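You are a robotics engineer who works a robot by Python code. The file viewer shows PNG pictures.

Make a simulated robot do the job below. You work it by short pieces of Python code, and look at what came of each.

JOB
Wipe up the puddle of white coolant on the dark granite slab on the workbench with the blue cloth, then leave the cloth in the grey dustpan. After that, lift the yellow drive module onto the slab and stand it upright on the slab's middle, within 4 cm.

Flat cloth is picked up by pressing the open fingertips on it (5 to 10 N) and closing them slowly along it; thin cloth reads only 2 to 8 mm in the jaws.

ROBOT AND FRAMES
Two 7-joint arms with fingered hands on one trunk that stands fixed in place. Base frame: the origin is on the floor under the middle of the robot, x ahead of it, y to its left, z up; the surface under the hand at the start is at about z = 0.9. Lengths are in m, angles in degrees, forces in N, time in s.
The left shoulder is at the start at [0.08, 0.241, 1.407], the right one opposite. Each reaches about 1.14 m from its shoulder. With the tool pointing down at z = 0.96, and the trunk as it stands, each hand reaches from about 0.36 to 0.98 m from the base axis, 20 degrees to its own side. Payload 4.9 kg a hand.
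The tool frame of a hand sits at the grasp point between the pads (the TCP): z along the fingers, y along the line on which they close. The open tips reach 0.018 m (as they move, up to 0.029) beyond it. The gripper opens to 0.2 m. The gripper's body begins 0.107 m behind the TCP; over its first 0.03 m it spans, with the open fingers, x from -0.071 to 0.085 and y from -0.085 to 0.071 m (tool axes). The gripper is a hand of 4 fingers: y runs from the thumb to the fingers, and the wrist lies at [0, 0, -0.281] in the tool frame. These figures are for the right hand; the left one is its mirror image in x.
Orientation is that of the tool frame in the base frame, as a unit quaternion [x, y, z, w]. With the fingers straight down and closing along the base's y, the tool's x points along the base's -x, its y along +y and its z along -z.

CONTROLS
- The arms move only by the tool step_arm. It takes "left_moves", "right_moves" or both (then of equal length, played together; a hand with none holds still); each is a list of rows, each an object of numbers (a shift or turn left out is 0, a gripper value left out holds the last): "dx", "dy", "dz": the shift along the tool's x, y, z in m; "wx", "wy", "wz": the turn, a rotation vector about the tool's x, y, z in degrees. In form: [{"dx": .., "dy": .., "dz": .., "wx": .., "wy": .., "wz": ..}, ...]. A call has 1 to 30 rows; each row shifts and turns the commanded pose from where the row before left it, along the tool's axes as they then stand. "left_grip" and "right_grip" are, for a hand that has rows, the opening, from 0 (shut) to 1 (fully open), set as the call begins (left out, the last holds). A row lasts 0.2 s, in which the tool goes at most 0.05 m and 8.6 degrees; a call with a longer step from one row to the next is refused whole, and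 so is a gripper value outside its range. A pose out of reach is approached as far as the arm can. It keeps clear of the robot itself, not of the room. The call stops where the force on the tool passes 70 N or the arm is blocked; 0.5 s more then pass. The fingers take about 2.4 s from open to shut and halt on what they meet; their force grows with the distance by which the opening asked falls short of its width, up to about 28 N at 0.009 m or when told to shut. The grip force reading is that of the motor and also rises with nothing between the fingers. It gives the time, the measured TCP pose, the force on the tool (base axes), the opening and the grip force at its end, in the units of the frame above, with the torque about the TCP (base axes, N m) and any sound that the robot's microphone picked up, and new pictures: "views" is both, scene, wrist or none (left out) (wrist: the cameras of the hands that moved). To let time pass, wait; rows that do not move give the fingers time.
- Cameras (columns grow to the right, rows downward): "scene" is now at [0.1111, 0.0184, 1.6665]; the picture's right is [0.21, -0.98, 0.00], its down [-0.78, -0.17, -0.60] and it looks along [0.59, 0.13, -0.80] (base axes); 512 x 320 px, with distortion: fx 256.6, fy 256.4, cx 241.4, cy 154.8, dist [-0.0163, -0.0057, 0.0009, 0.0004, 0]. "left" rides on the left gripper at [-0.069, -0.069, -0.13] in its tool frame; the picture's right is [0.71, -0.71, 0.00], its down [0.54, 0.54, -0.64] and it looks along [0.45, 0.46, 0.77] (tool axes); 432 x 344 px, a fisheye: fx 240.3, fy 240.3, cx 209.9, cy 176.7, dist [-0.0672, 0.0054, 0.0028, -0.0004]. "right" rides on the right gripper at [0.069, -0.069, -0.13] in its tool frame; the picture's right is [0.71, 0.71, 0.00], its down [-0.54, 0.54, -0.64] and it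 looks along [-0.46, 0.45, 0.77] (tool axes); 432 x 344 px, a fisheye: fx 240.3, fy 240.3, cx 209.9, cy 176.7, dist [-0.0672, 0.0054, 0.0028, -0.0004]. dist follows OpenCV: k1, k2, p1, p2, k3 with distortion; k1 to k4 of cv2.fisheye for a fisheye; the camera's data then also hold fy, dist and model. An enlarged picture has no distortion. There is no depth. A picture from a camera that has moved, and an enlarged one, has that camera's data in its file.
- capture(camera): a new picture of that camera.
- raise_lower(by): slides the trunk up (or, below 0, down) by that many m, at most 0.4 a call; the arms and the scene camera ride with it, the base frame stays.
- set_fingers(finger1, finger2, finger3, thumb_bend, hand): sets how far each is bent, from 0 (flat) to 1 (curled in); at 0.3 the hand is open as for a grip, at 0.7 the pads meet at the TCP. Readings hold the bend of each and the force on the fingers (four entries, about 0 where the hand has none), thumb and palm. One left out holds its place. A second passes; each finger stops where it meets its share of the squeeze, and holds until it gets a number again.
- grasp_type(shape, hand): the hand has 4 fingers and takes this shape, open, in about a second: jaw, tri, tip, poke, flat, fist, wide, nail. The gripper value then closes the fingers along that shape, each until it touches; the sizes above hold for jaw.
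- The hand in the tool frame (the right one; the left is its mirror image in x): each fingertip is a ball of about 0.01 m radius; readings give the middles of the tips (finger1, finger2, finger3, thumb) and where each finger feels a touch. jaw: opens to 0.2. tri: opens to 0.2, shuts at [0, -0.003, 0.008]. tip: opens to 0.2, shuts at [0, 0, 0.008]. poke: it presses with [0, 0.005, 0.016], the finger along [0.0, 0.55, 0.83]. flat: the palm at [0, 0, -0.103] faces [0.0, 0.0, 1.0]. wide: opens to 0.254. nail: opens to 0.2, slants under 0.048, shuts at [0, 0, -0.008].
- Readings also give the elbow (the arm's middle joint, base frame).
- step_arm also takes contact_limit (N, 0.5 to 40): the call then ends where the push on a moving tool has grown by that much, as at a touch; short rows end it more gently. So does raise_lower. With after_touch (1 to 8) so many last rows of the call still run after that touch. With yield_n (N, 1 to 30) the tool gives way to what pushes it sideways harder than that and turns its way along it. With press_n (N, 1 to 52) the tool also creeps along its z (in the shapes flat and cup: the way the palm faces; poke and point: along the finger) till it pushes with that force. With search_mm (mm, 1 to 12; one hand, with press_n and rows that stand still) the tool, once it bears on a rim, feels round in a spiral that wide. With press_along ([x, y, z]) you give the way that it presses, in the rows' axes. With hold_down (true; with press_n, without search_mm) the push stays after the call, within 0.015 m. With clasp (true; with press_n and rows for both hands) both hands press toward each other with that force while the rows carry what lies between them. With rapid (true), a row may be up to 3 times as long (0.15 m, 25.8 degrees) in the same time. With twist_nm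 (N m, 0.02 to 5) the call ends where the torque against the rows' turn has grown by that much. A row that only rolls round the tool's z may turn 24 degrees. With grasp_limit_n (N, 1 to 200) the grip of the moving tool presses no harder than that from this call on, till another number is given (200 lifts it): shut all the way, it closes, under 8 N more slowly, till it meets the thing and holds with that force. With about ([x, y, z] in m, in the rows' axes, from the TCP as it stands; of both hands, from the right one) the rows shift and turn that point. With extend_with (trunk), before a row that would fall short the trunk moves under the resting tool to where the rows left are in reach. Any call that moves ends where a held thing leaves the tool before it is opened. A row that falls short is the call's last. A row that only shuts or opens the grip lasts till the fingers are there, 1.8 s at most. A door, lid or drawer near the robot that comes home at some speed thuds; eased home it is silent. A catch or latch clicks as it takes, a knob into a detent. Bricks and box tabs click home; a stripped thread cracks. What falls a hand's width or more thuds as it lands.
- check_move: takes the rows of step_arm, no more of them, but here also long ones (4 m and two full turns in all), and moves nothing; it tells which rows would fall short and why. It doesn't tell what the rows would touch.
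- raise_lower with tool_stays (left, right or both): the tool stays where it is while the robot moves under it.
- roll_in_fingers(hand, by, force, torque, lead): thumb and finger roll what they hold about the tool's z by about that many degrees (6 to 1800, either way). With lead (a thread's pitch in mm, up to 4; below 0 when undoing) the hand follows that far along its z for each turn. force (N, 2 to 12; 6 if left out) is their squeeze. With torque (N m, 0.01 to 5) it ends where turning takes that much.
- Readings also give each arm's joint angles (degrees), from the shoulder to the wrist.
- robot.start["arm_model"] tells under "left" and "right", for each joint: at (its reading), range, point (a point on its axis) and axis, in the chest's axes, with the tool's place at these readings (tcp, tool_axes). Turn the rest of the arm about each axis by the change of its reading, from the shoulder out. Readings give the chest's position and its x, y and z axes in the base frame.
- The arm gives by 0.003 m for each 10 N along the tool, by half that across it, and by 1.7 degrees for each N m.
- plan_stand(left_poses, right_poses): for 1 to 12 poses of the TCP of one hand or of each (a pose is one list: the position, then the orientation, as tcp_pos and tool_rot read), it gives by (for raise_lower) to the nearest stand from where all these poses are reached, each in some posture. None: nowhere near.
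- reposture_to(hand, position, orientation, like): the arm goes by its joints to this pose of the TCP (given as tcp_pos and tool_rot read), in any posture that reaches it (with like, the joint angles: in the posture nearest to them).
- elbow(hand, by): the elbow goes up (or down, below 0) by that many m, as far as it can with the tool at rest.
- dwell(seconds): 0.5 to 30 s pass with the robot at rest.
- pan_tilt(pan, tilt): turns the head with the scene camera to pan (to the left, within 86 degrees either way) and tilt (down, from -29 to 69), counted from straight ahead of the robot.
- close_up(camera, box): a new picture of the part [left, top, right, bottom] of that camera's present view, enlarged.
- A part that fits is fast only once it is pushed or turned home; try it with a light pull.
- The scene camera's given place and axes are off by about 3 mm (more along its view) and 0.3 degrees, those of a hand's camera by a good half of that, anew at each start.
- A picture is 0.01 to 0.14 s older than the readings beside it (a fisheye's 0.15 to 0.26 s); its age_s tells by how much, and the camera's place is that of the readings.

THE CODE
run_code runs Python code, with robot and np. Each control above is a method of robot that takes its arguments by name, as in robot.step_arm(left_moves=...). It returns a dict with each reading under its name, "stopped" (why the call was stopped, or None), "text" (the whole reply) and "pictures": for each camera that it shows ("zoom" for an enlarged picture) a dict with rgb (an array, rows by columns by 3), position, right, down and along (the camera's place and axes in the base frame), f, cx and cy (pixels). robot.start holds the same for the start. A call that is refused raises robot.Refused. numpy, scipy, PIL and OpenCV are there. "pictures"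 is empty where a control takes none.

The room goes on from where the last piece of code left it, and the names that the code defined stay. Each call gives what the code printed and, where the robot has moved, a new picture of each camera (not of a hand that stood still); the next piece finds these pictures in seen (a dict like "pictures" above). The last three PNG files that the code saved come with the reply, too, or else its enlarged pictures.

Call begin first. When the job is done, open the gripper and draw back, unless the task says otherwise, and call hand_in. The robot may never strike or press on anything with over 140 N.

Request:
begin()

```text
The code runs in /workdir/runs/start0.
time: 0.0
left_tcp_pos: [0.5577, 0.5184, 1.1996]
left_tool_rot: [0.0, 1.0, -0.001, -0.001]
left_wrist_force: [0.4, 0.9, 0.2]
left_ft_torque: [-0.03, 0.01, 0.01]
left_grip_width: 0.1996
left_gripper_force: 0.0
left_shape: jaw
left_bend: [0.3, 0.3, 0.3, 0.3]
left_finger forces: [0.1, 0.0, 0.1, 0.0, 0.0, 0.0]
left_fingertips: [[-0.1095, -0.0008, 0.0077], [-0.0008, 0.1095, 0.0078], [0.1093, 0.0, 0.0085], [-0.0004, -0.1111, 0.0077]]
left_joint angles: [-18.1, 75.5, 68.1, 112.0, -83.6, -115.4, 0.4]
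left_elbow: [0.506, 0.1427, 1.3094]
right_tcp_pos: [0.6782, -0.1496, 1.292]
right_tool_rot: [0.0, 1.0, -0.001, -0.001]
right_wrist_force: [0.1, -0.9, -0.1]
right_ft_torque: [0.04, -0.01, -0.02]
right_grip_width: 0.1998
right_gripper_force: 0.2
right_shape: jaw
right_bend: [0.3, 0.3, 0.3, 0.3]
right_finger forces: [0.0, 0.0, 0.0, 0.1, 0.1, 0.0]
right_fingertips: [[0.1092, 0.0008, 0.0089], [0.0004, 0.109, 0.0078], [-0.1094, -0.0003, 0.0077], [0.0002, -0.1109, 0.008]]
right_joint angles: [-57.1, 101.6, 79.1, 99.1, 76.9, 98.5, 46.0]
right_elbow: [0.3516, 0.1015, 1.505]
trunk travel left (down, up): [-0.425, 0.415]
chest position: [0.0071, 0.0025, 1.4068]
chest axes: [[1.0, -0.0002, -0.0049], [0.0002, 1.0, -0.0015], [0.0049, 0.0015, 1.0]]
head pan, tilt: [12.4, 52.6]
at 0 s; pictures: scene, right, left
```

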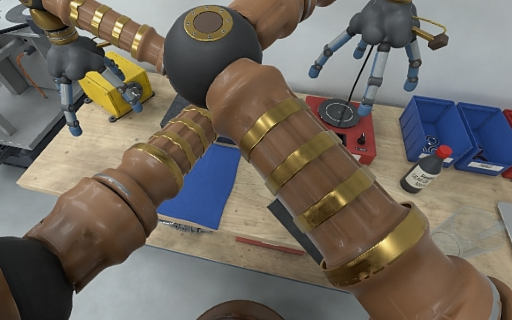

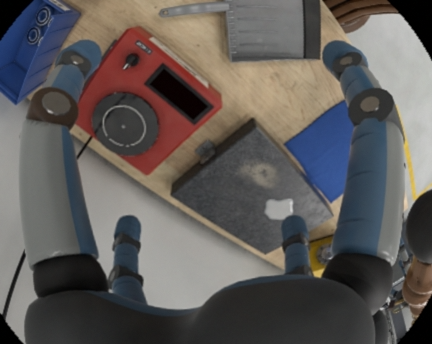

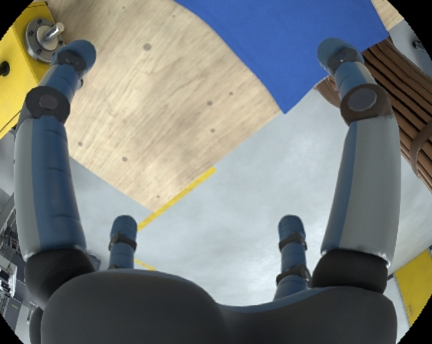

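```python
import json
def desc(d,ind=0):
    for k,v in d.items():
        if isinstance(v,dict):
            print(' '*ind+k); desc(v,ind+2)
        elif isinstance(v,np.ndarray) and v.size>30:
            print(' '*ind+k,v.shape)
        elif k=='text': pass
        else: print(' '*ind+k,v)
desc(robot.start)
from PIL import Image
for k,p in robot.start['pictures'].items():
    im=Image.fromarray(p['rgb']); im.resize((im.width*3,im.height*3),Image.LANCZOS).save(k+'.png')
```

```text
stopped None
time 0.0
left_tcp_pos [0.5577, 0.5184, 1.1996]
left_tool_rot [0.0, 1.0, -0.001, -0.001]
left_wrist_force [0.4, 0.9, 0.2]
left_ft_torque [-0.03, 0.01, 0.01]
left_grip_width 0.1996
left_gripper_force 0.0
left_shape jaw
left_bend [0.3, 0.3, 0.3, 0.3]
left_finger forces [0.1, 0.0, 0.1, 0.0, 0.0, 0.0]
left_fingertips [[-0.1095, -0.0008, 0.0077], [-0.0008, 0.1095, 0.0078], [0.1093, 0.0, 0.0085], [-0.0004, -0.1111, 0.0077]]
left_joint angles [-18.1, 75.5, 68.1, 112.0, -83.6, -115.4, 0.4]
left_elbow [0.506, 0.1427, 1.3094]
right_tcp_pos [0.6782, -0.1496, 1.292]
right_tool_rot [0.0, 1.0, -0.001, -0.001]
right_wrist_force [0.1, -0.9, -0.1]
right_ft_torque [0.04, -0.01, -0.02]
right_grip_width 0.1998
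right_gripper_force 0.2
right_shape jaw
right_bend [0.3, 0.3, 0.3, 0.3]
right_finger forces [0.0, 0.0, 0.0, 0.1, 0.1, 0.0]
right_fingertips [[0.1092, 0.0008, 0.0089], [0.0004, 0.109, 0.0078], [-0.1094, -0.0003, 0.0077], [0.0002, -0.1109, 0.008]]
right_joint angles [-57.1, 101.6, 79.1, 99.1, 76.9, 98.5, 46.0]
right_elbow [0.3516, 0.1015, 1.505]
trunk travel left (down, up) [-0.425, 0.415]
chest position [0.0071, 0.0025, 1.4068]
chest axes [[1.0, -0.0002, -0.0049], [0.0002, 1.0, -0.0015], [0.0049, 0.0015, 1.0]]
head pan, tilt [12.4, 52.6]
pictures
  scene
    position [0.1111 0.0184 1.6665]
    right [ 2.142e-01 -9.768e-01  4.000e-04]
    down [-0.7785 -0.1709 -0.6039]
    along [ 0.59    0.129  -0.7971]
    f 256.6
    cx 241.4
    cy 154.8
    fy 256.4
    dist [-0.0163 -0.0057  0.0009  0.0004  0.    ]
    model radial
    age_s 0.068
    rgb (320, 512, 3)
  right
    position [ 0.6114 -0.217   1.4226]
    right [-7.071e-01  7.071e-01 -2.000e-04]
    down [0.542  0.5422 0.642 ]
    along [ 0.454   0.4539 -0.7667]
    f 240.3
    cx 209.9
    cy 176.7
    fy 240.3
    dist [-0.0672  0.0054  0.0028 -0.0004]
    model fisheye
    age_s 0.183
    rgb (344, 432, 3)
  left
    position [0.6264 0.4486 1.3282]
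    right [-0.7074 -0.7068  0.0008]
    down [-0.5411  0.5424  0.6427]
    along [-0.4546  0.4542 -0.7661]
    f 240.3
    cx 209.9
    cy 176.7
    fy 240.3
    dist [-0.0672  0.0054  0.0028 -0.0004]
    model fisheye
    age_s 0.18
    rgb (344, 432, 3)
arm_model
  left
    at [-18.08, 75.54, 68.07, 111.98, -83.64, -115.38, 0.38]
    range [[-107.0, 107.0], [-66.0, 124.0], [-147.0, 147.0], [2.0, 147.0], [-164.0, 164.0], [-115.0, 115.0], [-172.0, 172.0]]
    point [[0.0725, 0.2387, 0.1112], [0.073, 0.2388, 0.0009], [0.1967, 0.1986, -0.0321], [0.5008, 0.1399, -0.0938], [0.5423, 0.2608, -0.0408], [0.543, 0.5142, 0.08], [0.5436, 0.5144, 0.01]]
    axis [[-0.0049, -0.0015, 1.0], [-0.3103, -0.9506, -0.003], [-0.9218, 0.3001, 0.2456], [0.0998, -0.4282, 0.8981], [-0.0025, -0.9027, -0.4302], [0.9999, -0.007, 0.0089], [-0.0089, -0.0017, 1.0]]
    slides [False, False, False, False, False, False, False]
    tcp [0.5455, 0.5147, -0.2007]
    tool_axes [[-1.0, 0.0003, -0.0089], [0.0003, 1.0, 0.0017], [0.0089, 0.0017, -1.0]]
  right
    at [-57.1, 101.55, 79.13, 99.06, 76.91, 98.52, 45.97]
    range [[-107.0, 107.0], [-66.0, 124.0], [-147.0, 147.0], [2.0, 147.0], [-164.0, 164.0], [-115.0, 115.0], [-172.0, 172.0]]
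    point [[0.0725, -0.2432, 0.1105], [0.073, -0.243, 0.0002], [0.1443, -0.1327, 0.0275], [0.3438, 0.1013, 0.0992], [0.4645, 0.0404, 0.1291], [0.6637, -0.1527, 0.1721], [0.6643, -0.1526, 0.1021]]
    axis [[0.0049, 0.0015, -1.0], [0.8396, -0.5432, 0.0033], [0.5312, 0.8223, 0.2041], [0.2699, 0.0642, -0.9607], [0.7095, -0.6878, 0.1534], [0.6952, 0.7188, 0.0075], [0.009, 0.0017, -1.0]]
    slides [False, False, False, False, False, False, False]
    tcp [0.6662, -0.1522, -0.1086]
    tool_axes [[-1.0, 0.0003, -0.009], [0.0002, 1.0, 0.0017], [0.009, 0.0017, -1.0]]
at 0 s; pictures: scene.png, right.png, left.png
```

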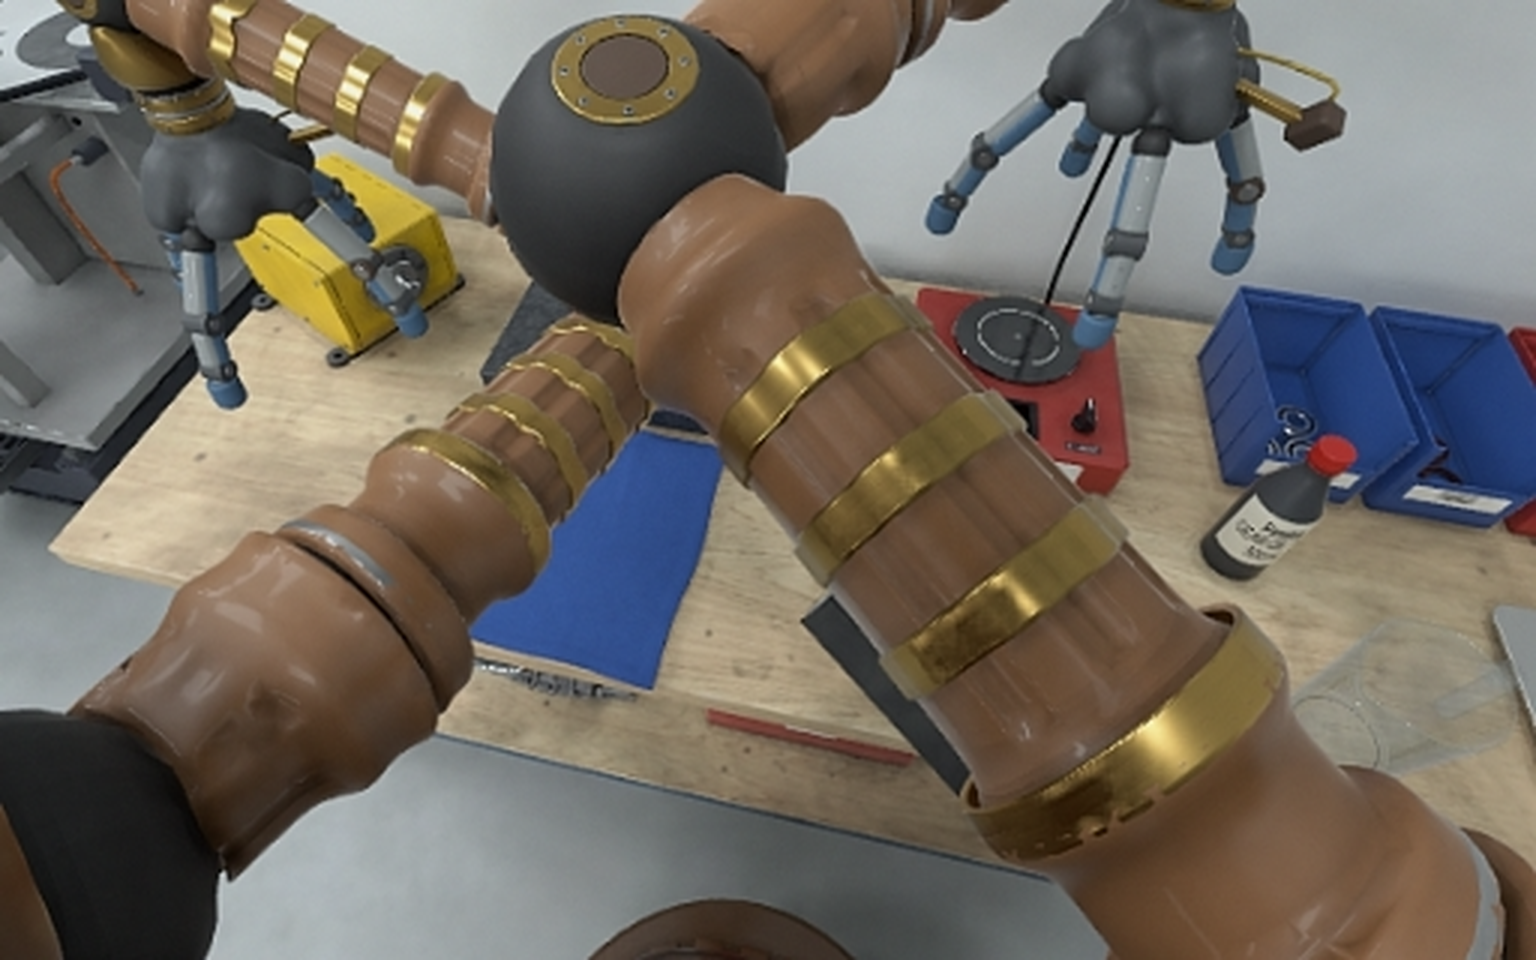

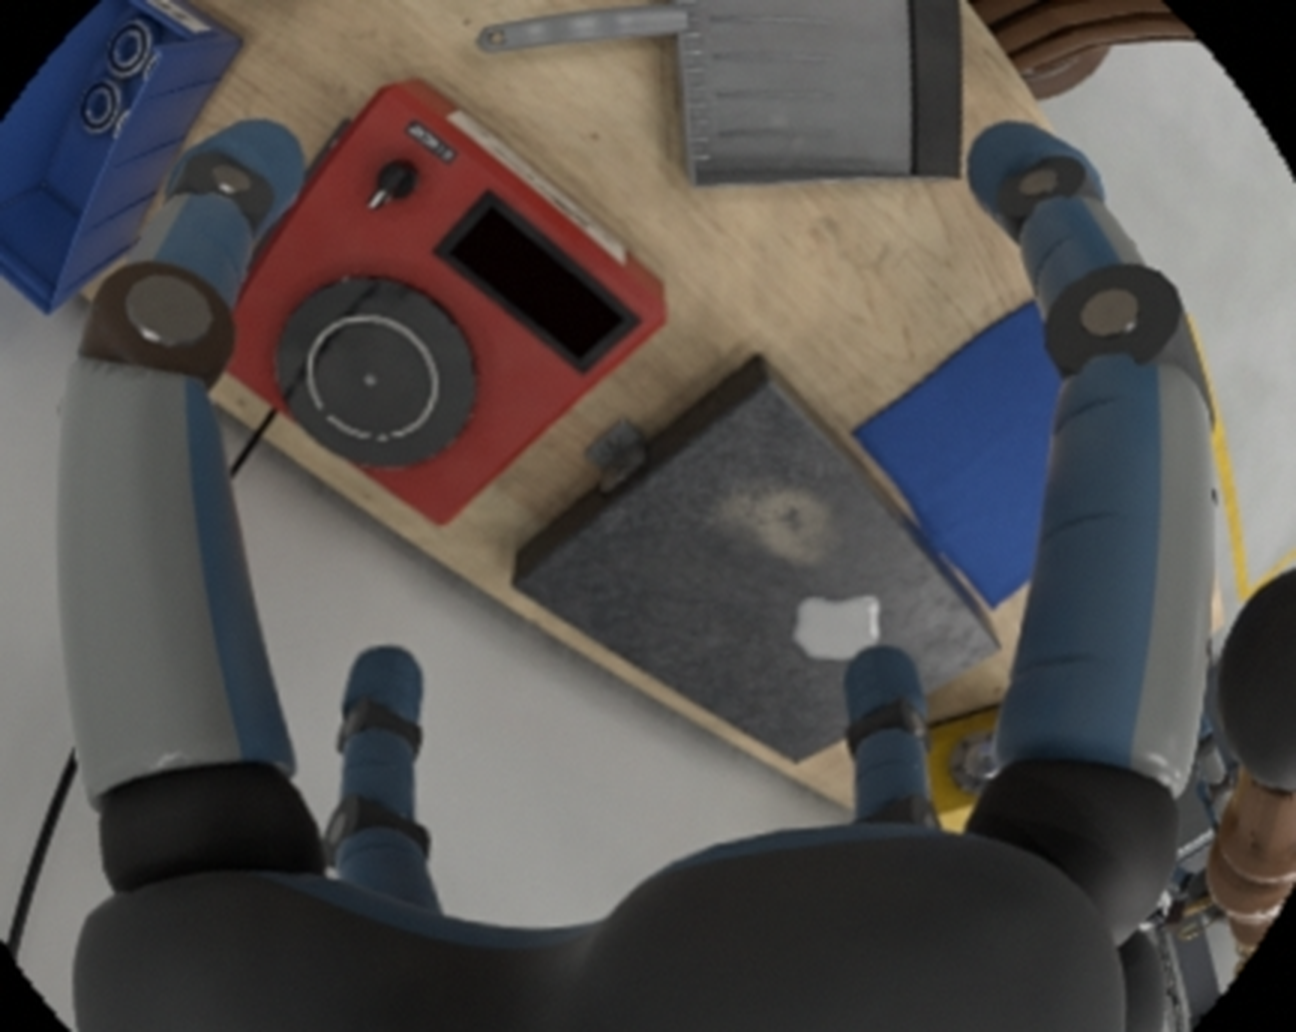

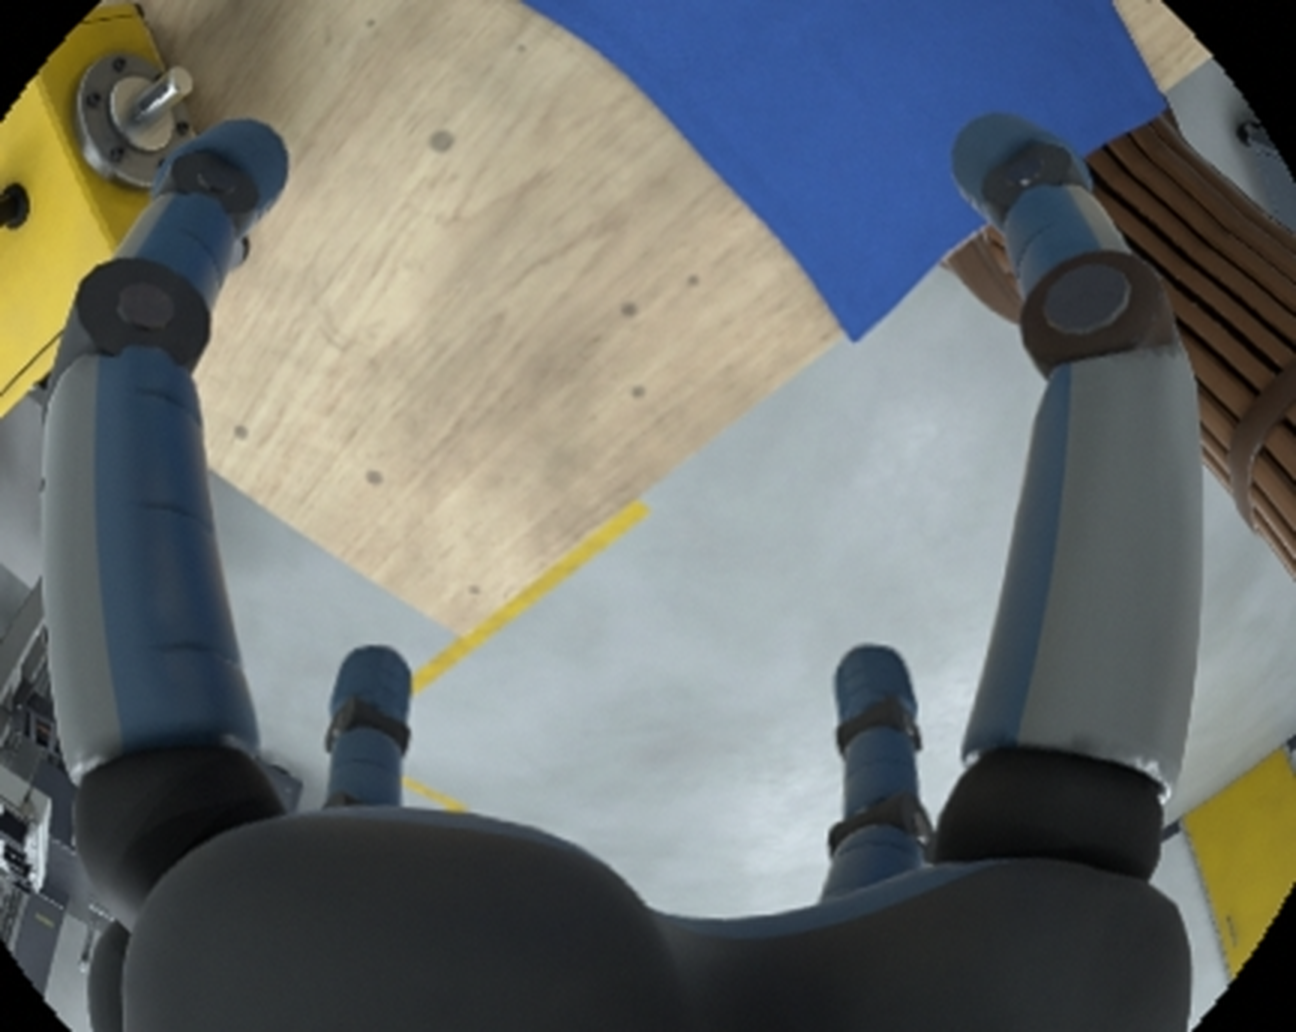

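```python
import cv2
from scipy.spatial.transform import Rotation as Rot
np.set_printoptions(precision=4,suppress=True,linewidth=160)
def ray(p,u,v):
    f=p['f'];fy=p.get('fy',f)
    K=np.array([[f,0,p['cx']],[0,fy,p['cy']],[0,0,1.]])
    d=p.get('dist',None); m=p.get('model',None)
    pt=np.array([[[u,v]]],float)
    if m=='fisheye':
        x=(u-p['cx'])/f;y=(v-p['cy'])/fy
        td=np.hypot(x,y);t=td
        for _ in range(30):
            t=td/(1+d[0]*t**2+d[1]*t**4+d[2]*t**6+d[3]*t**8)
        c=np.array([np.sin(t)*x/max(td,1e-9),np.sin(t)*y/max(td,1e-9),np.cos(t)])
    elif d is not None and np.any(d):
        q=cv2.undistortPoints(pt,K,np.array(d,float))[0,0]; c=np.array([q[0],q[1],1])
    else:
        c=np.array([(u-p['cx'])/f,(v-p['cy'])/fy,1])
    w=c[0]*np.array(p['right'])+c[1]*np.array(p['down'])+c[2]*np.array(p['along'])
    return np.array(p['position'],float),w/np.linalg.norm(w)
def onz(p,u,v,z):
    o,w=ray(p,u,v); return o+w*(z-o[2])/w[2]
def proj(p,P):
    P=np.atleast_2d(np.array(P,float))-np.array(p['position'])
    c=np.stack([P@np.array(p['right']),P@np.array(p['down']),P@np.array(p['along'])],1)
    f=p['f'];fy=p.get('fy',f);d=p.get('dist',None); m=p.get('model',None)
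    if m=='fisheye':
        r=np.hypot(c[:,0],c[:,1]);t=np.arctan2(r,c[:,2])
        td=t*(1+d[0]*t**2+d[1]*t**4+d[2]*t**6+d[3]*t**8)
        x=td*c[:,0]/np.maximum(r,1e-9);y=td*c[:,1]/np.maximum(r,1e-9)
    else:
        x=c[:,0]/c[:,2];y=c[:,1]/c[:,2]
        if d is not None and np.any(d):
            r2=x*x+y*y;k=1+d[0]*r2+d[1]*r2**2+d[4]*r2**3
            x,y=x*k+2*d[2]*x*y+d[3]*(r2+2*x*x), y*k+d[2]*(r2+2*y*y)+2*d[3]*x*y
    return np.stack([x*f+p['cx'],y*fy+p['cy']],1)
def tri(obs):
    A=np.zeros((3,3));b=np.zeros(3);rs=[]
    for p,u,v in obs:
        o,w=ray(p,u,v);M=np.eye(3)-np.outer(w,w);A+=M;b+=M@o;rs.append((o,M))
    X=np.linalg.solve(A,b)
    return X,[round(float(np.linalg.norm(M@(X-o))),4) for o,M in rs]
def save(p,name,s=3):
    im=Image.fromarray(p['rgb']); im.resize((int(im.width*s),int(im.height*s)),Image.LANCZOS).save(name+'.png')
S0=robot.start['pictures']
def u3(x): return (x+0.5)/3-0.5
for n,(u,v) in dict(slabA=(765,362),slabB=(515,583),slabC=(797,762),slabD=(998,648),puddle=(838,628),stain=(785,520)).items():
    print(n,onz(S0['right'],u3(u),u3(v),0.94))
for n,(u,v) in dict(clothA=(855,432),clothB=(994,607),pan1=(695,183),pan2=(960,177),slabAbot=(757,353)).items():
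    print(n,onz(S0['right'],u3(u),u3(v),0.90))
for n,(u,v) in dict(clothC=(652,688),tabcorner=(50,550),foot=(338,357),foot2=(263,301)).items():
    print(n,onz(S0['scene'],u3(u),u3(v),0.90))
for n,(u,v) in dict(clothD=(855,342),clothC=(1168,105),tabcorner=(462,637)).items():
    print(n,onz(S0['left'],u3(u),u3(v),0.90))

AM=robot.start['arm_model']
def fk(hand,q,st):
    m=AM[hand]
    T=np.eye(4);pts=[]
    for i in range(7):
        a=np.array(m['axis'][i]);a=a/np.linalg.norm(a);p=np.array(m['point'][i])
        pts.append(T[:3,:3]@p+T[:3,3])
        R=Rot.from_rotvec(a*np.radians(q[i]-m['at'][i])).as_matrix()
        Ti=np.eye(4);Ti[:3,:3]=R;Ti[:3,3]=p-R@p
        T=T@Ti
    tcp=T[:3,:3]@np.array(m['tcp'])+T[:3,3]
    Rt=T[:3,:3]@np.array(m['tool_axes']).T
    C=np.array(st['chest axes']).T;c=np.array(st['chest position'])
    return C@tcp+c,C@Rt,[C@x+c for x in pts]
for h in ('left','right'):
    print(fk(h,robot.start[h+'_joint angles'],robot.start))
```

```text
slabA [0.7083 0.0228 0.94  ]
slabB [1.0193 0.0368 0.94  ]
slabC [1.0217 0.5006 0.94  ]
slabD [0.7193 0.499  0.94  ]
puddle [0.8381 0.312  0.94  ]
stain [0.7924 0.1555 0.94  ]
clothA [0.6996 0.1519 0.9   ]
clothB [0.7005 0.4776 0.9   ]
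pan1 [ 0.6553 -0.1073  0.9   ]
pan2 [0.4876 0.0198 0.9   ]
slabAbot [0.7159 0.0318 0.9   ]
clothC [0.3825 0.1544 0.9   ]
tabcorner [0.3878 0.8892 0.9   ]
foot [0.749  0.7158 0.9   ]
foot2 [0.8333 0.8892 0.9   ]
clothD [0.3828 0.4783 0.9   ]
clothC [0.3814 0.1521 0.9   ]
tabcorner [0.3922 0.9013 0.9   ]
(array([0.5517, 0.5166, 1.2022]), array([[-1.    ,  0.0004,  0.004 ],
       [ 0.0003,  1.    , -0.0004],
       [-0.004 , -0.0004, -1.    ]]), [array([0.0802, 0.2414, 1.5173]), array([0.0802, 0.2413, 1.407 ]), array([0.2036, 0.201 , 1.3733]), array([0.5074, 0.142 , 1.31  ]), array([0.5492, 0.263 , 1.3626]), array([0.5506, 0.5166, 1.4829]), array([0.5508, 0.5167, 1.4129])])
(array([ 0.6727, -0.1503,  1.2957]), array([[-1.    ,  0.0017,  0.0051],
       [ 0.0018,  1.    ,  0.0005],
       [-0.0051,  0.0005, -1.    ]]), [array([ 0.0801, -0.2405,  1.5173]), array([ 0.0801, -0.2405,  1.407 ]), array([ 0.1515, -0.1302,  1.4339]), array([0.3514, 0.1038, 1.5046]), array([0.4721, 0.0428, 1.534 ]), array([ 0.6713, -0.1504,  1.5764]), array([ 0.6716, -0.1504,  1.5064])])
at 0 s; pictures: none, as the robot has not moved
```

```python
from scipy.optimize import least_squares
ST=dict(robot.start)
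def upd(r):
    for k,v in r.items():
        if k not in('pictures','text'): ST[k]=v
    return r
def pose(h): return np.array(ST[h+'_tcp_pos']),Rot.from_quat(ST[h+'_tool_rot'])
DOWN=Rot.from_quat([0,1,0,0])
def iks(h,P,R,n=40,st=None,seed=0):
    st=st or ST
    rng=np.random.default_rng(seed);rg=np.array(AM[h]['range'],float);out=[]
    for i in range(n):
        q0=rng.uniform(rg[:,0]*0.8,rg[:,1]*0.8); q0=np.clip(q0,rg[:,0]+1,rg[:,1]-1)
        def f(q):
            p,Rm,_=fk(h,q,st)
            return np.r_[(p-P)*10,(Rot.from_matrix(Rm)*R.inv()).as_rotvec()*3]
        s=least_squares(f,q0,bounds=(rg[:,0],rg[:,1]),max_nfev=60,x_scale=50)
        if s.cost<1e-4:
            out.append((s.x,fk(h,s.x,st)[2][3],np.min(np.minimum(s.x-rg[:,0],rg[:,1]-s.x))))
    return out
import time
t=time.time()
for h,P in (('left',[0.50,0.62,1.15]),('right',[0.5,-0.55,1.2])):
    o=iks(h,np.array(P),DOWN,n=20)
    for q,e,m in sorted(o,key=lambda x:-abs(x[1][1])): print(h,q.round(0),e.round(2),round(m))
print(time.time()-t)
```

```text
left [ 94.  87. -84. 109.  89. -97. 105.] [0.09 0.69 1.38] 13
left [ 94.  95. -90. 109. -86.  88. -75.] [0.09 0.69 1.44] 13
left [ 93. 105. -99. 109. 102. -77. 104.] [0.1  0.68 1.52] 14
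left [  91.   74.  -73.  109.   79. -110.  104.] [0.11 0.67 1.29] 5
left [  90.   71.  -70.  109. -103.  114.  -77.] [0.12 0.67 1.27] 1
left [  90.   70.  -70.  109. -103.  114.  -77.] [0.12 0.67 1.27] 1
left [  90.   70.  -70.  109. -104.  114.  -77.] [0.12 0.67 1.27] 1
left [  -6.   70.   70.  109.  -76. -115.   -7.] [0.51 0.24 1.27] 0
left [  -6.   71.   71.  109.  -77. -113.   -7.] [0.51 0.24 1.28] 2
left [  -6.   72.   72.  109.  -78. -112.   -8.] [0.51 0.23 1.28] 3
left [ -7.  74.  74. 109. 101. 110. 172.] [0.51 0.23 1.29] 0
left [  -7.   75.   74.  109.  -80. -109.   -8.] [0.52 0.23 1.3 ] 6
left [ -9.  83.  81. 109.  94. 101. 171.] [0.53 0.21 1.36] 1
left [-10.  91.  88. 109. -92. -92. -10.] [0.53 0.21 1.41] 23
right [ 91.  91. -81. 116.  95. -98. -65.] [ 0.11 -0.69  1.42] 16
right [ 91.  94. -83. 116. -83.  95. 115.] [ 0.11 -0.69  1.44] 16
right [  89.   83.  -75.  116.   90. -107.  -64.] [ 0.13 -0.68  1.36] 8
right [ 92. 101. -88. 116. -79.  87. 114.] [ 0.11 -0.68  1.5 ] 15
right [ 87.  77. -70. 116. -93. 113. 116.] [ 0.14 -0.68  1.32] 2
right [ 87.  77. -70. 116. -93. 113. 116.] [ 0.14 -0.68  1.32] 2
right [-14.  77.  70. 116.  94. 114.  -8.] [ 0.51 -0.17  1.32] 1
right [-16.  80.  73. 116.  92. 110.  -9.] [ 0.52 -0.16  1.34] 5
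right [-16.  83.  75. 116.  90. 107.  -9.] [ 0.52 -0.15  1.36] 8
right [-19.  98.  86. 116.  81.  91.  -7.] [ 0.51 -0.14  1.47] 24
23.05721354484558
at 0 s; pictures: none, as the robot has not moved
```

```python
ims=[]
for pan,tilt in ((60,25),(0,10),(-60,25)):
    r=upd(robot.pan_tilt(pan=pan,tilt=tilt)); p=r['pictures']['scene']; ims.append(p)
    save(p,f'look{len(ims)}',2)
```

```text
at 5 s; pictures: scene, look1.png, look2.png, look3.png
```

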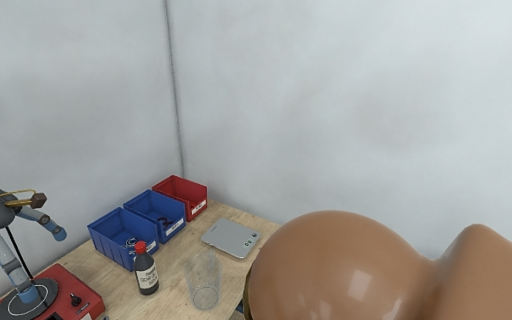

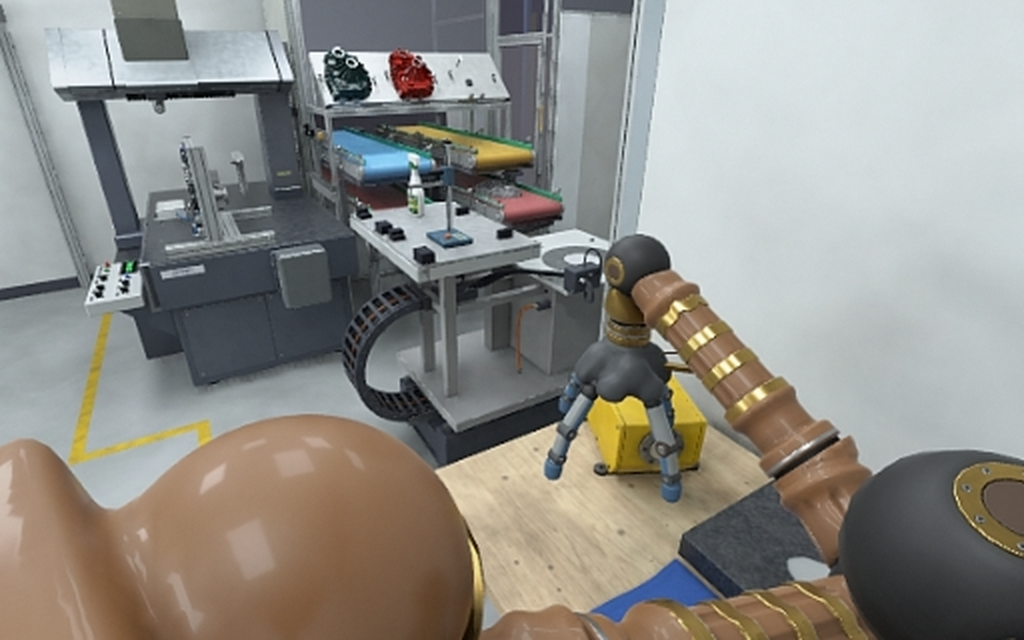

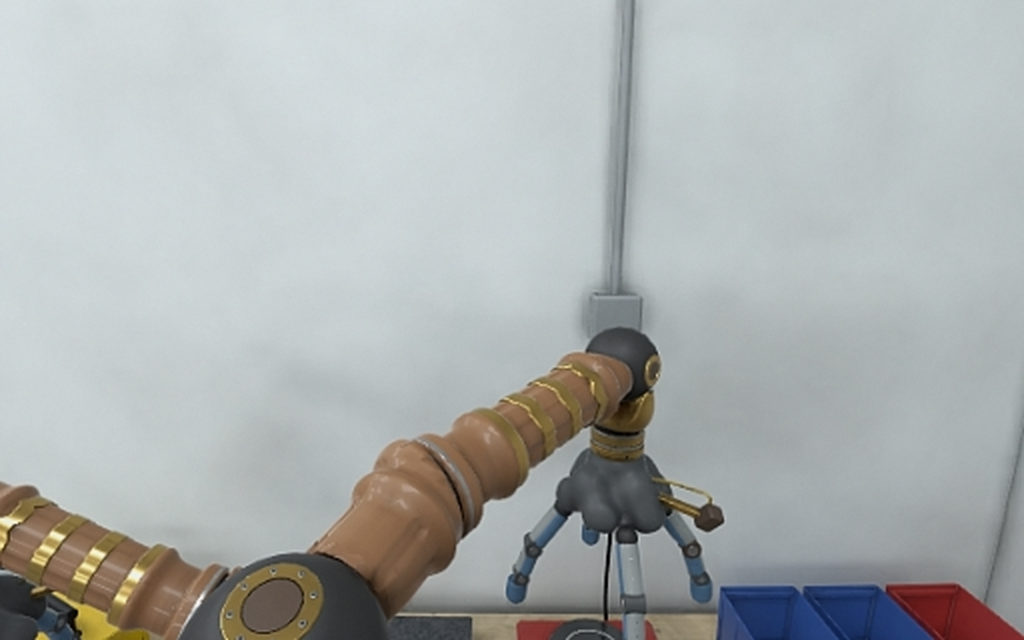

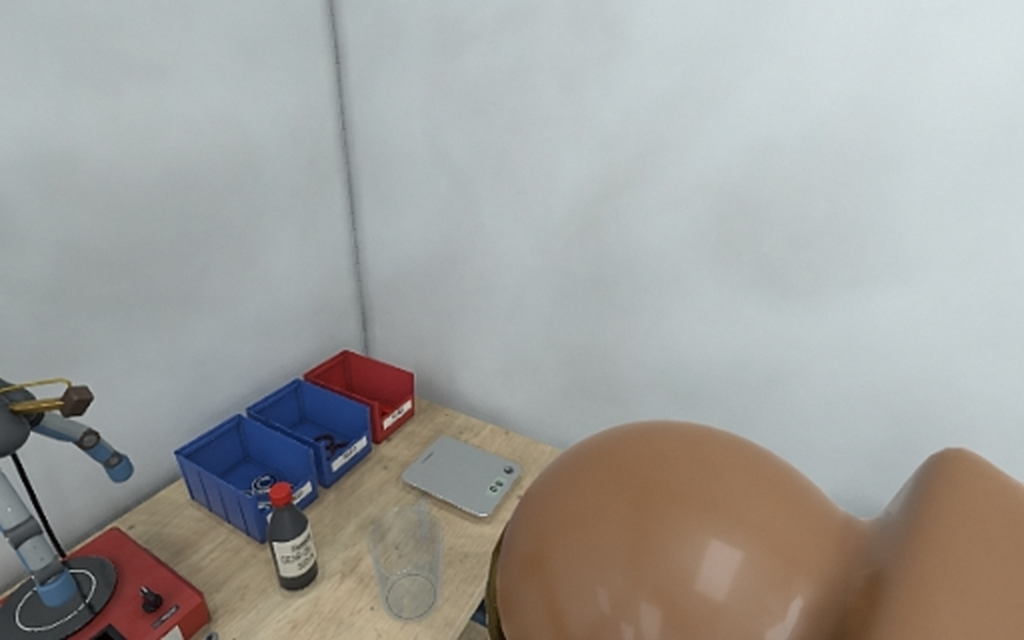

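```python
def u2(x): return (x+0.5)/2-0.5
print(onz(ims[2],u2(420),u2(398),0.9),onz(ims[2],u2(560),u2(450),0.9),onz(ims[2],u2(180),u2(478),0.9))
r=upd(robot.raise_lower(by=0.2)); print(r['text'])
```

```text
[ 0.8123 -1.0008  0.9   ] [ 0.4021 -0.9959  0.9   ] [ 1.0841 -0.487   0.9   ]
time: 7.9
left_tcp_pos: [0.558, 0.5177, 1.3986]
left_tool_rot: [0.0, 1.0, -0.001, -0.001]
left_wrist_force: [0.1, 0.9, 0.4]
left_ft_torque: [0.01, 0.03, 0.0]
left_grip_width: 0.1996
left_gripper_force: 0.1
left_shape: jaw
left_bend: [0.3, 0.3, 0.3, 0.3]
left_finger forces: [0.0, 0.0, 0.0, 0.1, 0.1, 0.0]
left_fingertips: [[-0.1095, -0.0008, 0.0077], [-0.0008, 0.1095, 0.0078], [0.1093, 0.0, 0.0085], [-0.0004, -0.1111, 0.0077]]
left_joint angles: [-18.0, 75.7, 67.9, 112.0, -83.9, -115.6, 0.2]
left_elbow: [0.5081, 0.1444, 1.511]
right_tcp_pos: [0.68, -0.1473, 1.4919]
right_tool_rot: [0.0, 1.0, -0.001, -0.001]
right_wrist_force: [-0.9, -0.6, -0.9]
right_ft_torque: [0.01, -0.01, -0.03]
right_grip_width: 0.1998
right_gripper_force: 0.1
right_shape: jaw
right_bend: [0.3, 0.3, 0.3, 0.3]
right_finger forces: [0.0, 0.0, 0.0, 0.1, 0.1, 0.0]
right_fingertips: [[0.1092, 0.0008, 0.0089], [0.0004, 0.109, 0.0078], [-0.1094, -0.0003, 0.0077], [0.0002, -0.1109, 0.008]]
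right_joint angles: [-57.2, 101.7, 79.0, 99.1, 76.6, 98.6, 46.0]
right_elbow: [0.3491, 0.1032, 1.7036]
trunk travel left (down, up): [-0.625, 0.215]
chest position: [0.008, 0.0027, 1.605]
chest axes: [[1.0, 0.0, -0.0052], [0.0, 1.0, -0.0016], [0.0052, 0.0016, 1.0]]
head pan, tilt: [-60.0, 24.9]
at 8 s; pictures: scene, right, left
```

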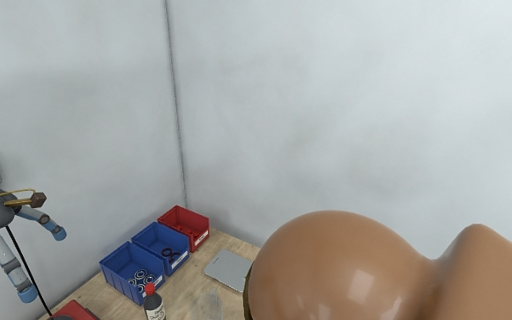

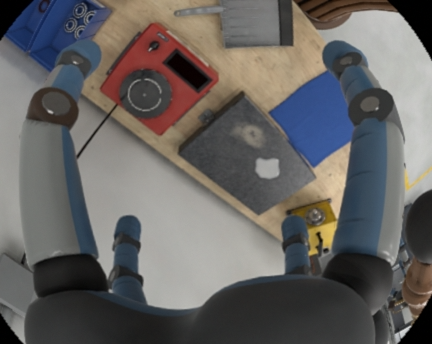

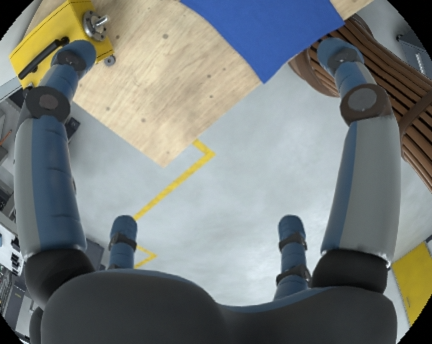

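```python
R1=dict(seen)
def brief(r,hs=('left','right')):
    upd(r)
    print('t',r.get('time'),'stopped',r.get('stopped'))
    for h in hs:
        print(h,'pos',ST[h+'_tcp_pos'],'rot',ST[h+'_tool_rot'],'F',ST[h+'_wrist_force'],'T',ST[h+'_ft_torque'],'w',ST[h+'_grip_width'],'gf',ST[h+'_gripper_force'])
        print('   q',ST[h+'_joint angles'],'elbow',ST[h+'_elbow'],'chest z',ST['chest position'][2])
    return r
try:
    r=brief(robot.reposture_to(hand='right',position=[0.55,-0.48,1.38],orientation=[0,1,0,0],like=[80,88,-80,110,92,-98,-65]))
except robot.Refused as e: print('refused',e)
r=upd(robot.pan_tilt(pan=10,tilt=52))
```

```text
refused it found no way there; nothing moved
at 10 s; pictures: scene
```

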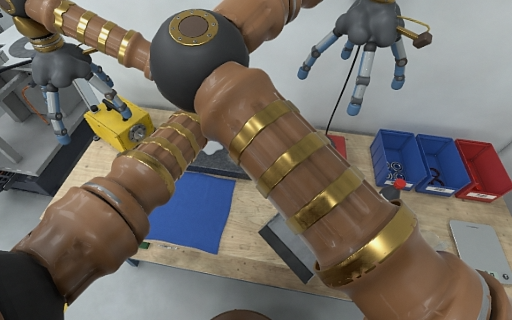

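```python
def mkrows(p0,R0,wps,step=0.04,ang=7.0,n=None):
    rows=[];p=np.array(p0,float);R=R0
    for (p1,R1_) in wps:
        p1=np.array(p1,float); R1_=R if R1_ is None else R1_
        dr=(R.inv()*R1_).as_rotvec()
        k=n or max(1,int(np.ceil(max(np.linalg.norm(p1-p)/step,np.degrees(np.linalg.norm(dr))/ang))))
        d=(p1-p)/k
        for i in range(k):
            t=R.inv().apply(d);w=np.degrees(dr/k)
            rows.append(dict(dx=float(t[0]),dy=float(t[1]),dz=float(t[2]),wx=float(w[0]),wy=float(w[1]),wz=float(w[2])))
            R=R*Rot.from_rotvec(dr/k)
        p=p1
    return rows
def path(h,wps,step=0.04,ang=7.0,grip=None,quiet=False,n=None,**kw):
    p,R=pose(h);rows=mkrows(p,R,wps,step,ang,n)
    for i in range(0,len(rows),30):
        a={h+'_moves':rows[i:i+30]}
        if grip is not None: a[h+'_grip']=grip
        r=upd(robot.step_arm(**a,**kw))
        if r['stopped']: break
    if not quiet: brief(r,(h,))
    return r
def goto(h,P,R=None,**kw): return path(h,[(P,R)],**kw)
def chk(h,wps):
    p,R=pose(h);rows=mkrows(p,R,wps,n=1)
    r=robot.check_move(**{h+'_moves':rows});print(r['text']);return r
chk('right',[([0.76,-0.45,1.28],DOWN)])
r=goto('right',[0.76,-0.45,1.28],DOWN)
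```

```text
every row is in reach
right fingertips at the last pose, as now bent (base frame): [[0.65, -0.449, 1.272], [0.759, -0.34, 1.273], [0.868, -0.449, 1.273], [0.759, -0.559, 1.273]]
t 12.8 stopped None
right pos [0.7589, -0.4476, 1.2798] rot [0.0, 1.0, -0.001, -0.001] F [-0.4, -0.5, 0.6] T [-0.03, -0.01, 0.0] w 0.1998 gf 0.0
   q [-22.1, 89.8, 94.9, 82.3, 89.7, 85.0, 29.9] elbow [0.5111, -0.1131, 1.601] chest z 1.6043
at 13 s; pictures: scene, right
```

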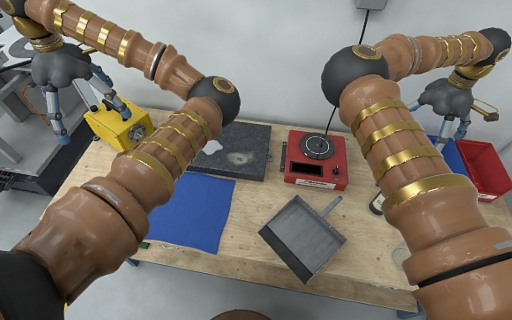

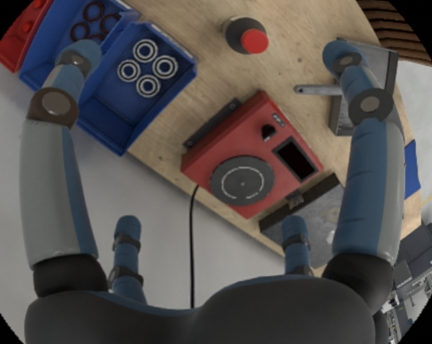

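```python
try:
    r=brief(robot.reposture_to(hand='right',position=[0.76,-0.45,1.28],orientation=[0,1,0,0],like=[55,90,-90,82,90,-90,-70]),('right',))
except robot.Refused as e:
    print('refused',e)
    try:
        r=brief(robot.reposture_to(hand='right',position=[0.76,-0.45,1.28],orientation=[0,1,0,0],like=[55,90,-90,82,-90,90,115]),('right',))
    except robot.Refused as e: print('refused',e)
```

```text
refused it found no way there; nothing moved
refused it found no way there; nothing moved
at 13 s; pictures: scene
```

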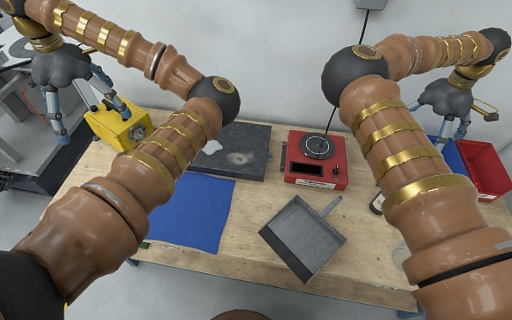

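```python
r=brief(robot.elbow(hand='right',by=0.3),('right',)); print(r['text'][:300])
```

```text
t 15.0 stopped None
right pos [0.7575, -0.4481, 1.2802] rot [0.0, 1.0, -0.001, -0.001] F [-0.4, 0.4, 0.1] T [0.0, -0.01, 0.03] w 0.1998 gf 0.1
   q [-5.0, 119.6, 143.6, 82.3, 41.5, 51.0, 46.0] elbow [0.4867, -0.231, 1.7986] chest z 1.6073
time: 15.0
left_tcp_pos: [0.5573, 0.5158, 1.3998]
left_tool_rot: [0.0, 1.0, -0.001, -0.001]
left_wrist_force: [-0.1, 0.1, -0.7]
left_ft_torque: [0.04, 0.01, -0.01]
left_grip_width: 0.1996
left_gripper_force: 0.1
left_shape: jaw
left_bend: [0.3, 0.3, 0.3, 0.3]
left_finger forces: [0.0, 0.1, 0.0, 0.1,
at 15 s; pictures: scene
```

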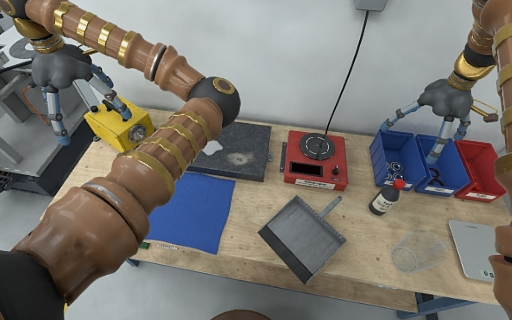

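```python
S1=seen['scene']
qa=np.array(ST['left_joint angles'])
qm=np.array([35,45,0,105,0,-100,50.])
qb=np.array([88,80,-75,105,85,-100,100.])
for a,b in ((qa,qm),(qm,qb)):
    for s in np.linspace(0,1,6):
        p,R,pts=fk('left',a+(b-a)*s,ST); print(p.round(2),R[:,2].round(2),pts[3].round(2))
```

```text
[0.55 0.51 1.4 ] [ 0.  0. -1.] [0.51 0.14 1.51]
[0.59 0.62 1.47] [ 0.19  0.29 -0.94] [0.51 0.22 1.47]
[0.62 0.69 1.53] [ 0.33  0.5  -0.8 ] [0.49 0.29 1.43]
[0.66 0.72 1.56] [ 0.44  0.59 -0.68] [0.46 0.35 1.4 ]
[0.7  0.72 1.54] [ 0.55  0.56 -0.62] [0.42 0.4  1.36]
[0.74 0.7  1.48] [ 0.63  0.44 -0.64] [0.36 0.44 1.32]
[0.74 0.7  1.48] [ 0.63  0.44 -0.64] [0.36 0.44 1.32]
[0.77 0.65 1.55] [ 0.74  0.33 -0.59] [0.35 0.5  1.36]
[0.77 0.61 1.57] [ 0.74  0.22 -0.63] [0.32 0.56 1.41]
[0.74 0.59 1.53] [ 0.64  0.13 -0.76] [0.27 0.61 1.45]
[0.67 0.59 1.46] [ 0.42  0.05 -0.91] [0.21 0.65 1.5 ]
[0.56 0.6  1.38] [ 0.11 -0.05 -0.99] [0.14 0.68 1.54]
at 15 s; pictures: none, as the robot has not moved
```

```python
def repq(h,q):
    p,R,_=fk(h,q,ST)
    try:
        return brief(robot.reposture_to(hand=h,position=[float(x) for x in p],orientation=[float(x) for x in Rot.from_matrix(R).as_quat()],like=[float(x) for x in q]),(h,))
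    except robot.Refused as e: print('refused',e)
r=repq('left',qm)
if r: r=repq('left',qb)
```

```text
t 17.1 stopped None
left pos [0.7409, 0.6991, 1.4773] rot [0.04, 0.907, 0.256, 0.332] F [-0.4, 0.0, 0.8] T [-0.01, 0.02, 0.01] w 0.1996 gf 0.1
   q [-11.1, 74.7, 68.9, 106.0, -40.8, -81.8, 1.1] elbow [0.5137, 0.1966, 1.5023] chest z 1.6044
t 24.6 stopped None
left pos [0.5623, 0.6059, 1.3743] rot [0.045, 0.997, -0.023, 0.058] F [0.1, 0.0, 0.3] T [-0.02, 0.04, -0.01] w 0.1996 gf 0.0
   q [88.8, 80.4, -75.6, 106.2, 85.5, -99.1, 100.4] elbow [0.1259, 0.6843, 1.5443] chest z 1.6086
at 25 s; pictures: scene, left
```

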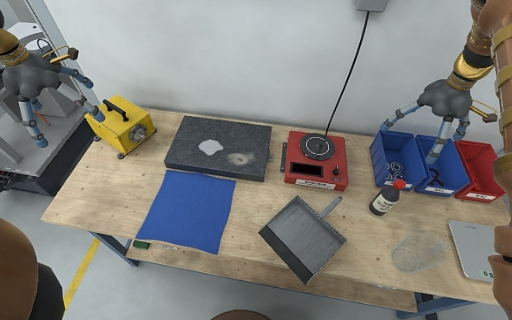

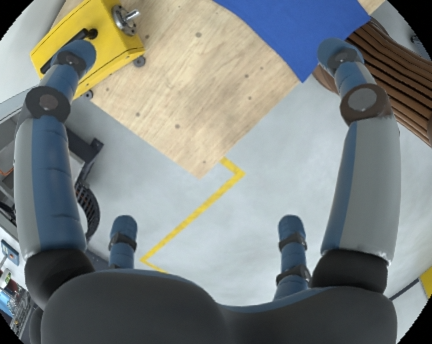

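```python
S2=seen['scene'];L2=seen['left']
def zoom(cam,box,name=None):
    r=robot.close_up(camera=cam,box=[int(x) for x in box]);p=r['pictures']['zoom']
    if name: Image.fromarray(p['rgb']).save(name+'.png')
    return p
Zs=zoom('scene',[155,105,285,190],'slab')
Zm=zoom('scene',[70,85,170,170],'module')
Zp=zoom('scene',[245,180,365,290],'pan')
print(Zs['rgb'].shape,Zm['rgb'].shape,Zp['rgb'].shape,{k:v for k,v in Zs.items() if k!='rgb'})
```

```text
(320, 512, 3) (320, 512, 3) (320, 512, 3) {'position': array([0.1123, 0.0161, 1.8689]), 'right': array([ 0.1724, -0.985 ,  0.0009]), 'down': array([-0.7781, -0.1367, -0.6131]), 'along': array([ 0.6041,  0.105 , -0.79  ]), 'f': 962.3, 'cx': 336.5, 'cy': 187.4, 'age_s': 0.075}
at 25 s; pictures: slab.png, module.png, pan.png
```

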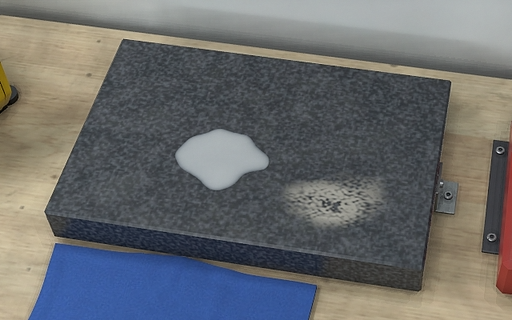

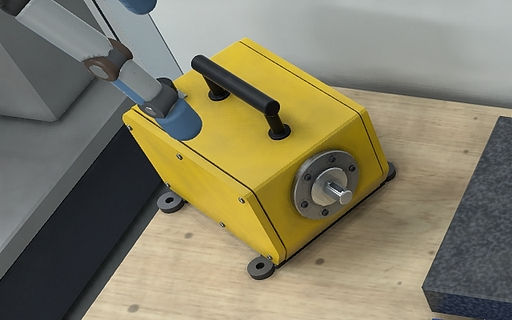

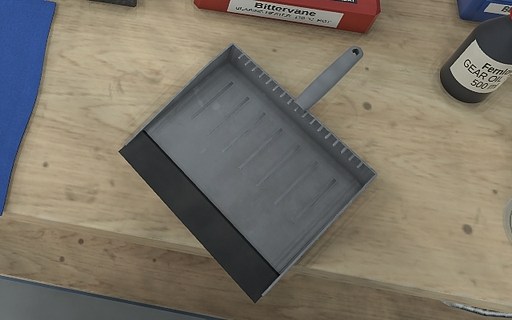

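```python
Zs2=zoom('scene',[190,130,265,177]);save(Zs2,'slab2',2)
save(Zm,'module',2.5);save(Zs,'slab',2.5)
R0=S0['right']
print('A',tri([(R0,u3(765),u3(362)),(Zs,423,267)]))
print('B',tri([(R0,u3(515),u3(583)),(Zs,451,81)]))
print('C',tri([(R0,u3(797),u3(762)),(Zs,122,40)]))
print('D',tri([(R0,u3(998),u3(648)),(Zs,45,211)]))
print('pud',tri([(R0,u3(838),u3(628)),(Zs,220,159)]))
print('clothA',tri([(R0,u3(855),u3(432)),(Zs,317,286)]))
print('clothB',tri([(R0,u3(994),u3(607)),(Zs,56,244)]))
print('pan',tri([(R0,u3(695),u3(183)),(Zp,233,44)]),tri([(R0,u3(960),u3(177)),(Zp,119,151)]),tri([(R0,u3(495),u3(38)),(Zp,356,51)]))
for uv in ((119,151),(255,302)): print(onz(Zp,*uv,0.9))
for uv in ((233,44),(377,174)): print(onz(Zp,*uv,0.95))
```

```text
A (array([0.7087, 0.0183, 0.9581]), [0.0054, 0.0054])
B (array([0.992 , 0.0195, 0.9737]), [0.0009, 0.0009])
C (array([1.0015, 0.4648, 0.9644]), [0.0004, 0.0004])
D (array([0.7141, 0.4678, 0.9605]), [0.0007, 0.0007])
pud (array([0.8254, 0.2847, 0.9634]), [0.0017, 0.0017])
clothA (array([0.6964, 0.1409, 0.9143]), [0.001, 0.001])
clothB (array([0.6986, 0.4594, 0.9142]), [0.0006, 0.0006])
pan (array([ 0.65  , -0.1195,  0.9519]), [0.0015, 0.0015]) (array([0.4882, 0.0169, 0.9045]), [0.001, 0.001]) (array([ 0.6634, -0.2848,  0.9598]), [0.0024, 0.0024])
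[0.4893 0.0161 0.9   ]
[ 0.3343 -0.1681  0.9   ]
[ 0.6501 -0.1209  0.95  ]
[ 0.4963 -0.3058  0.95  ]
at 25 s; pictures: slab2.png, module.png, slab.png
```

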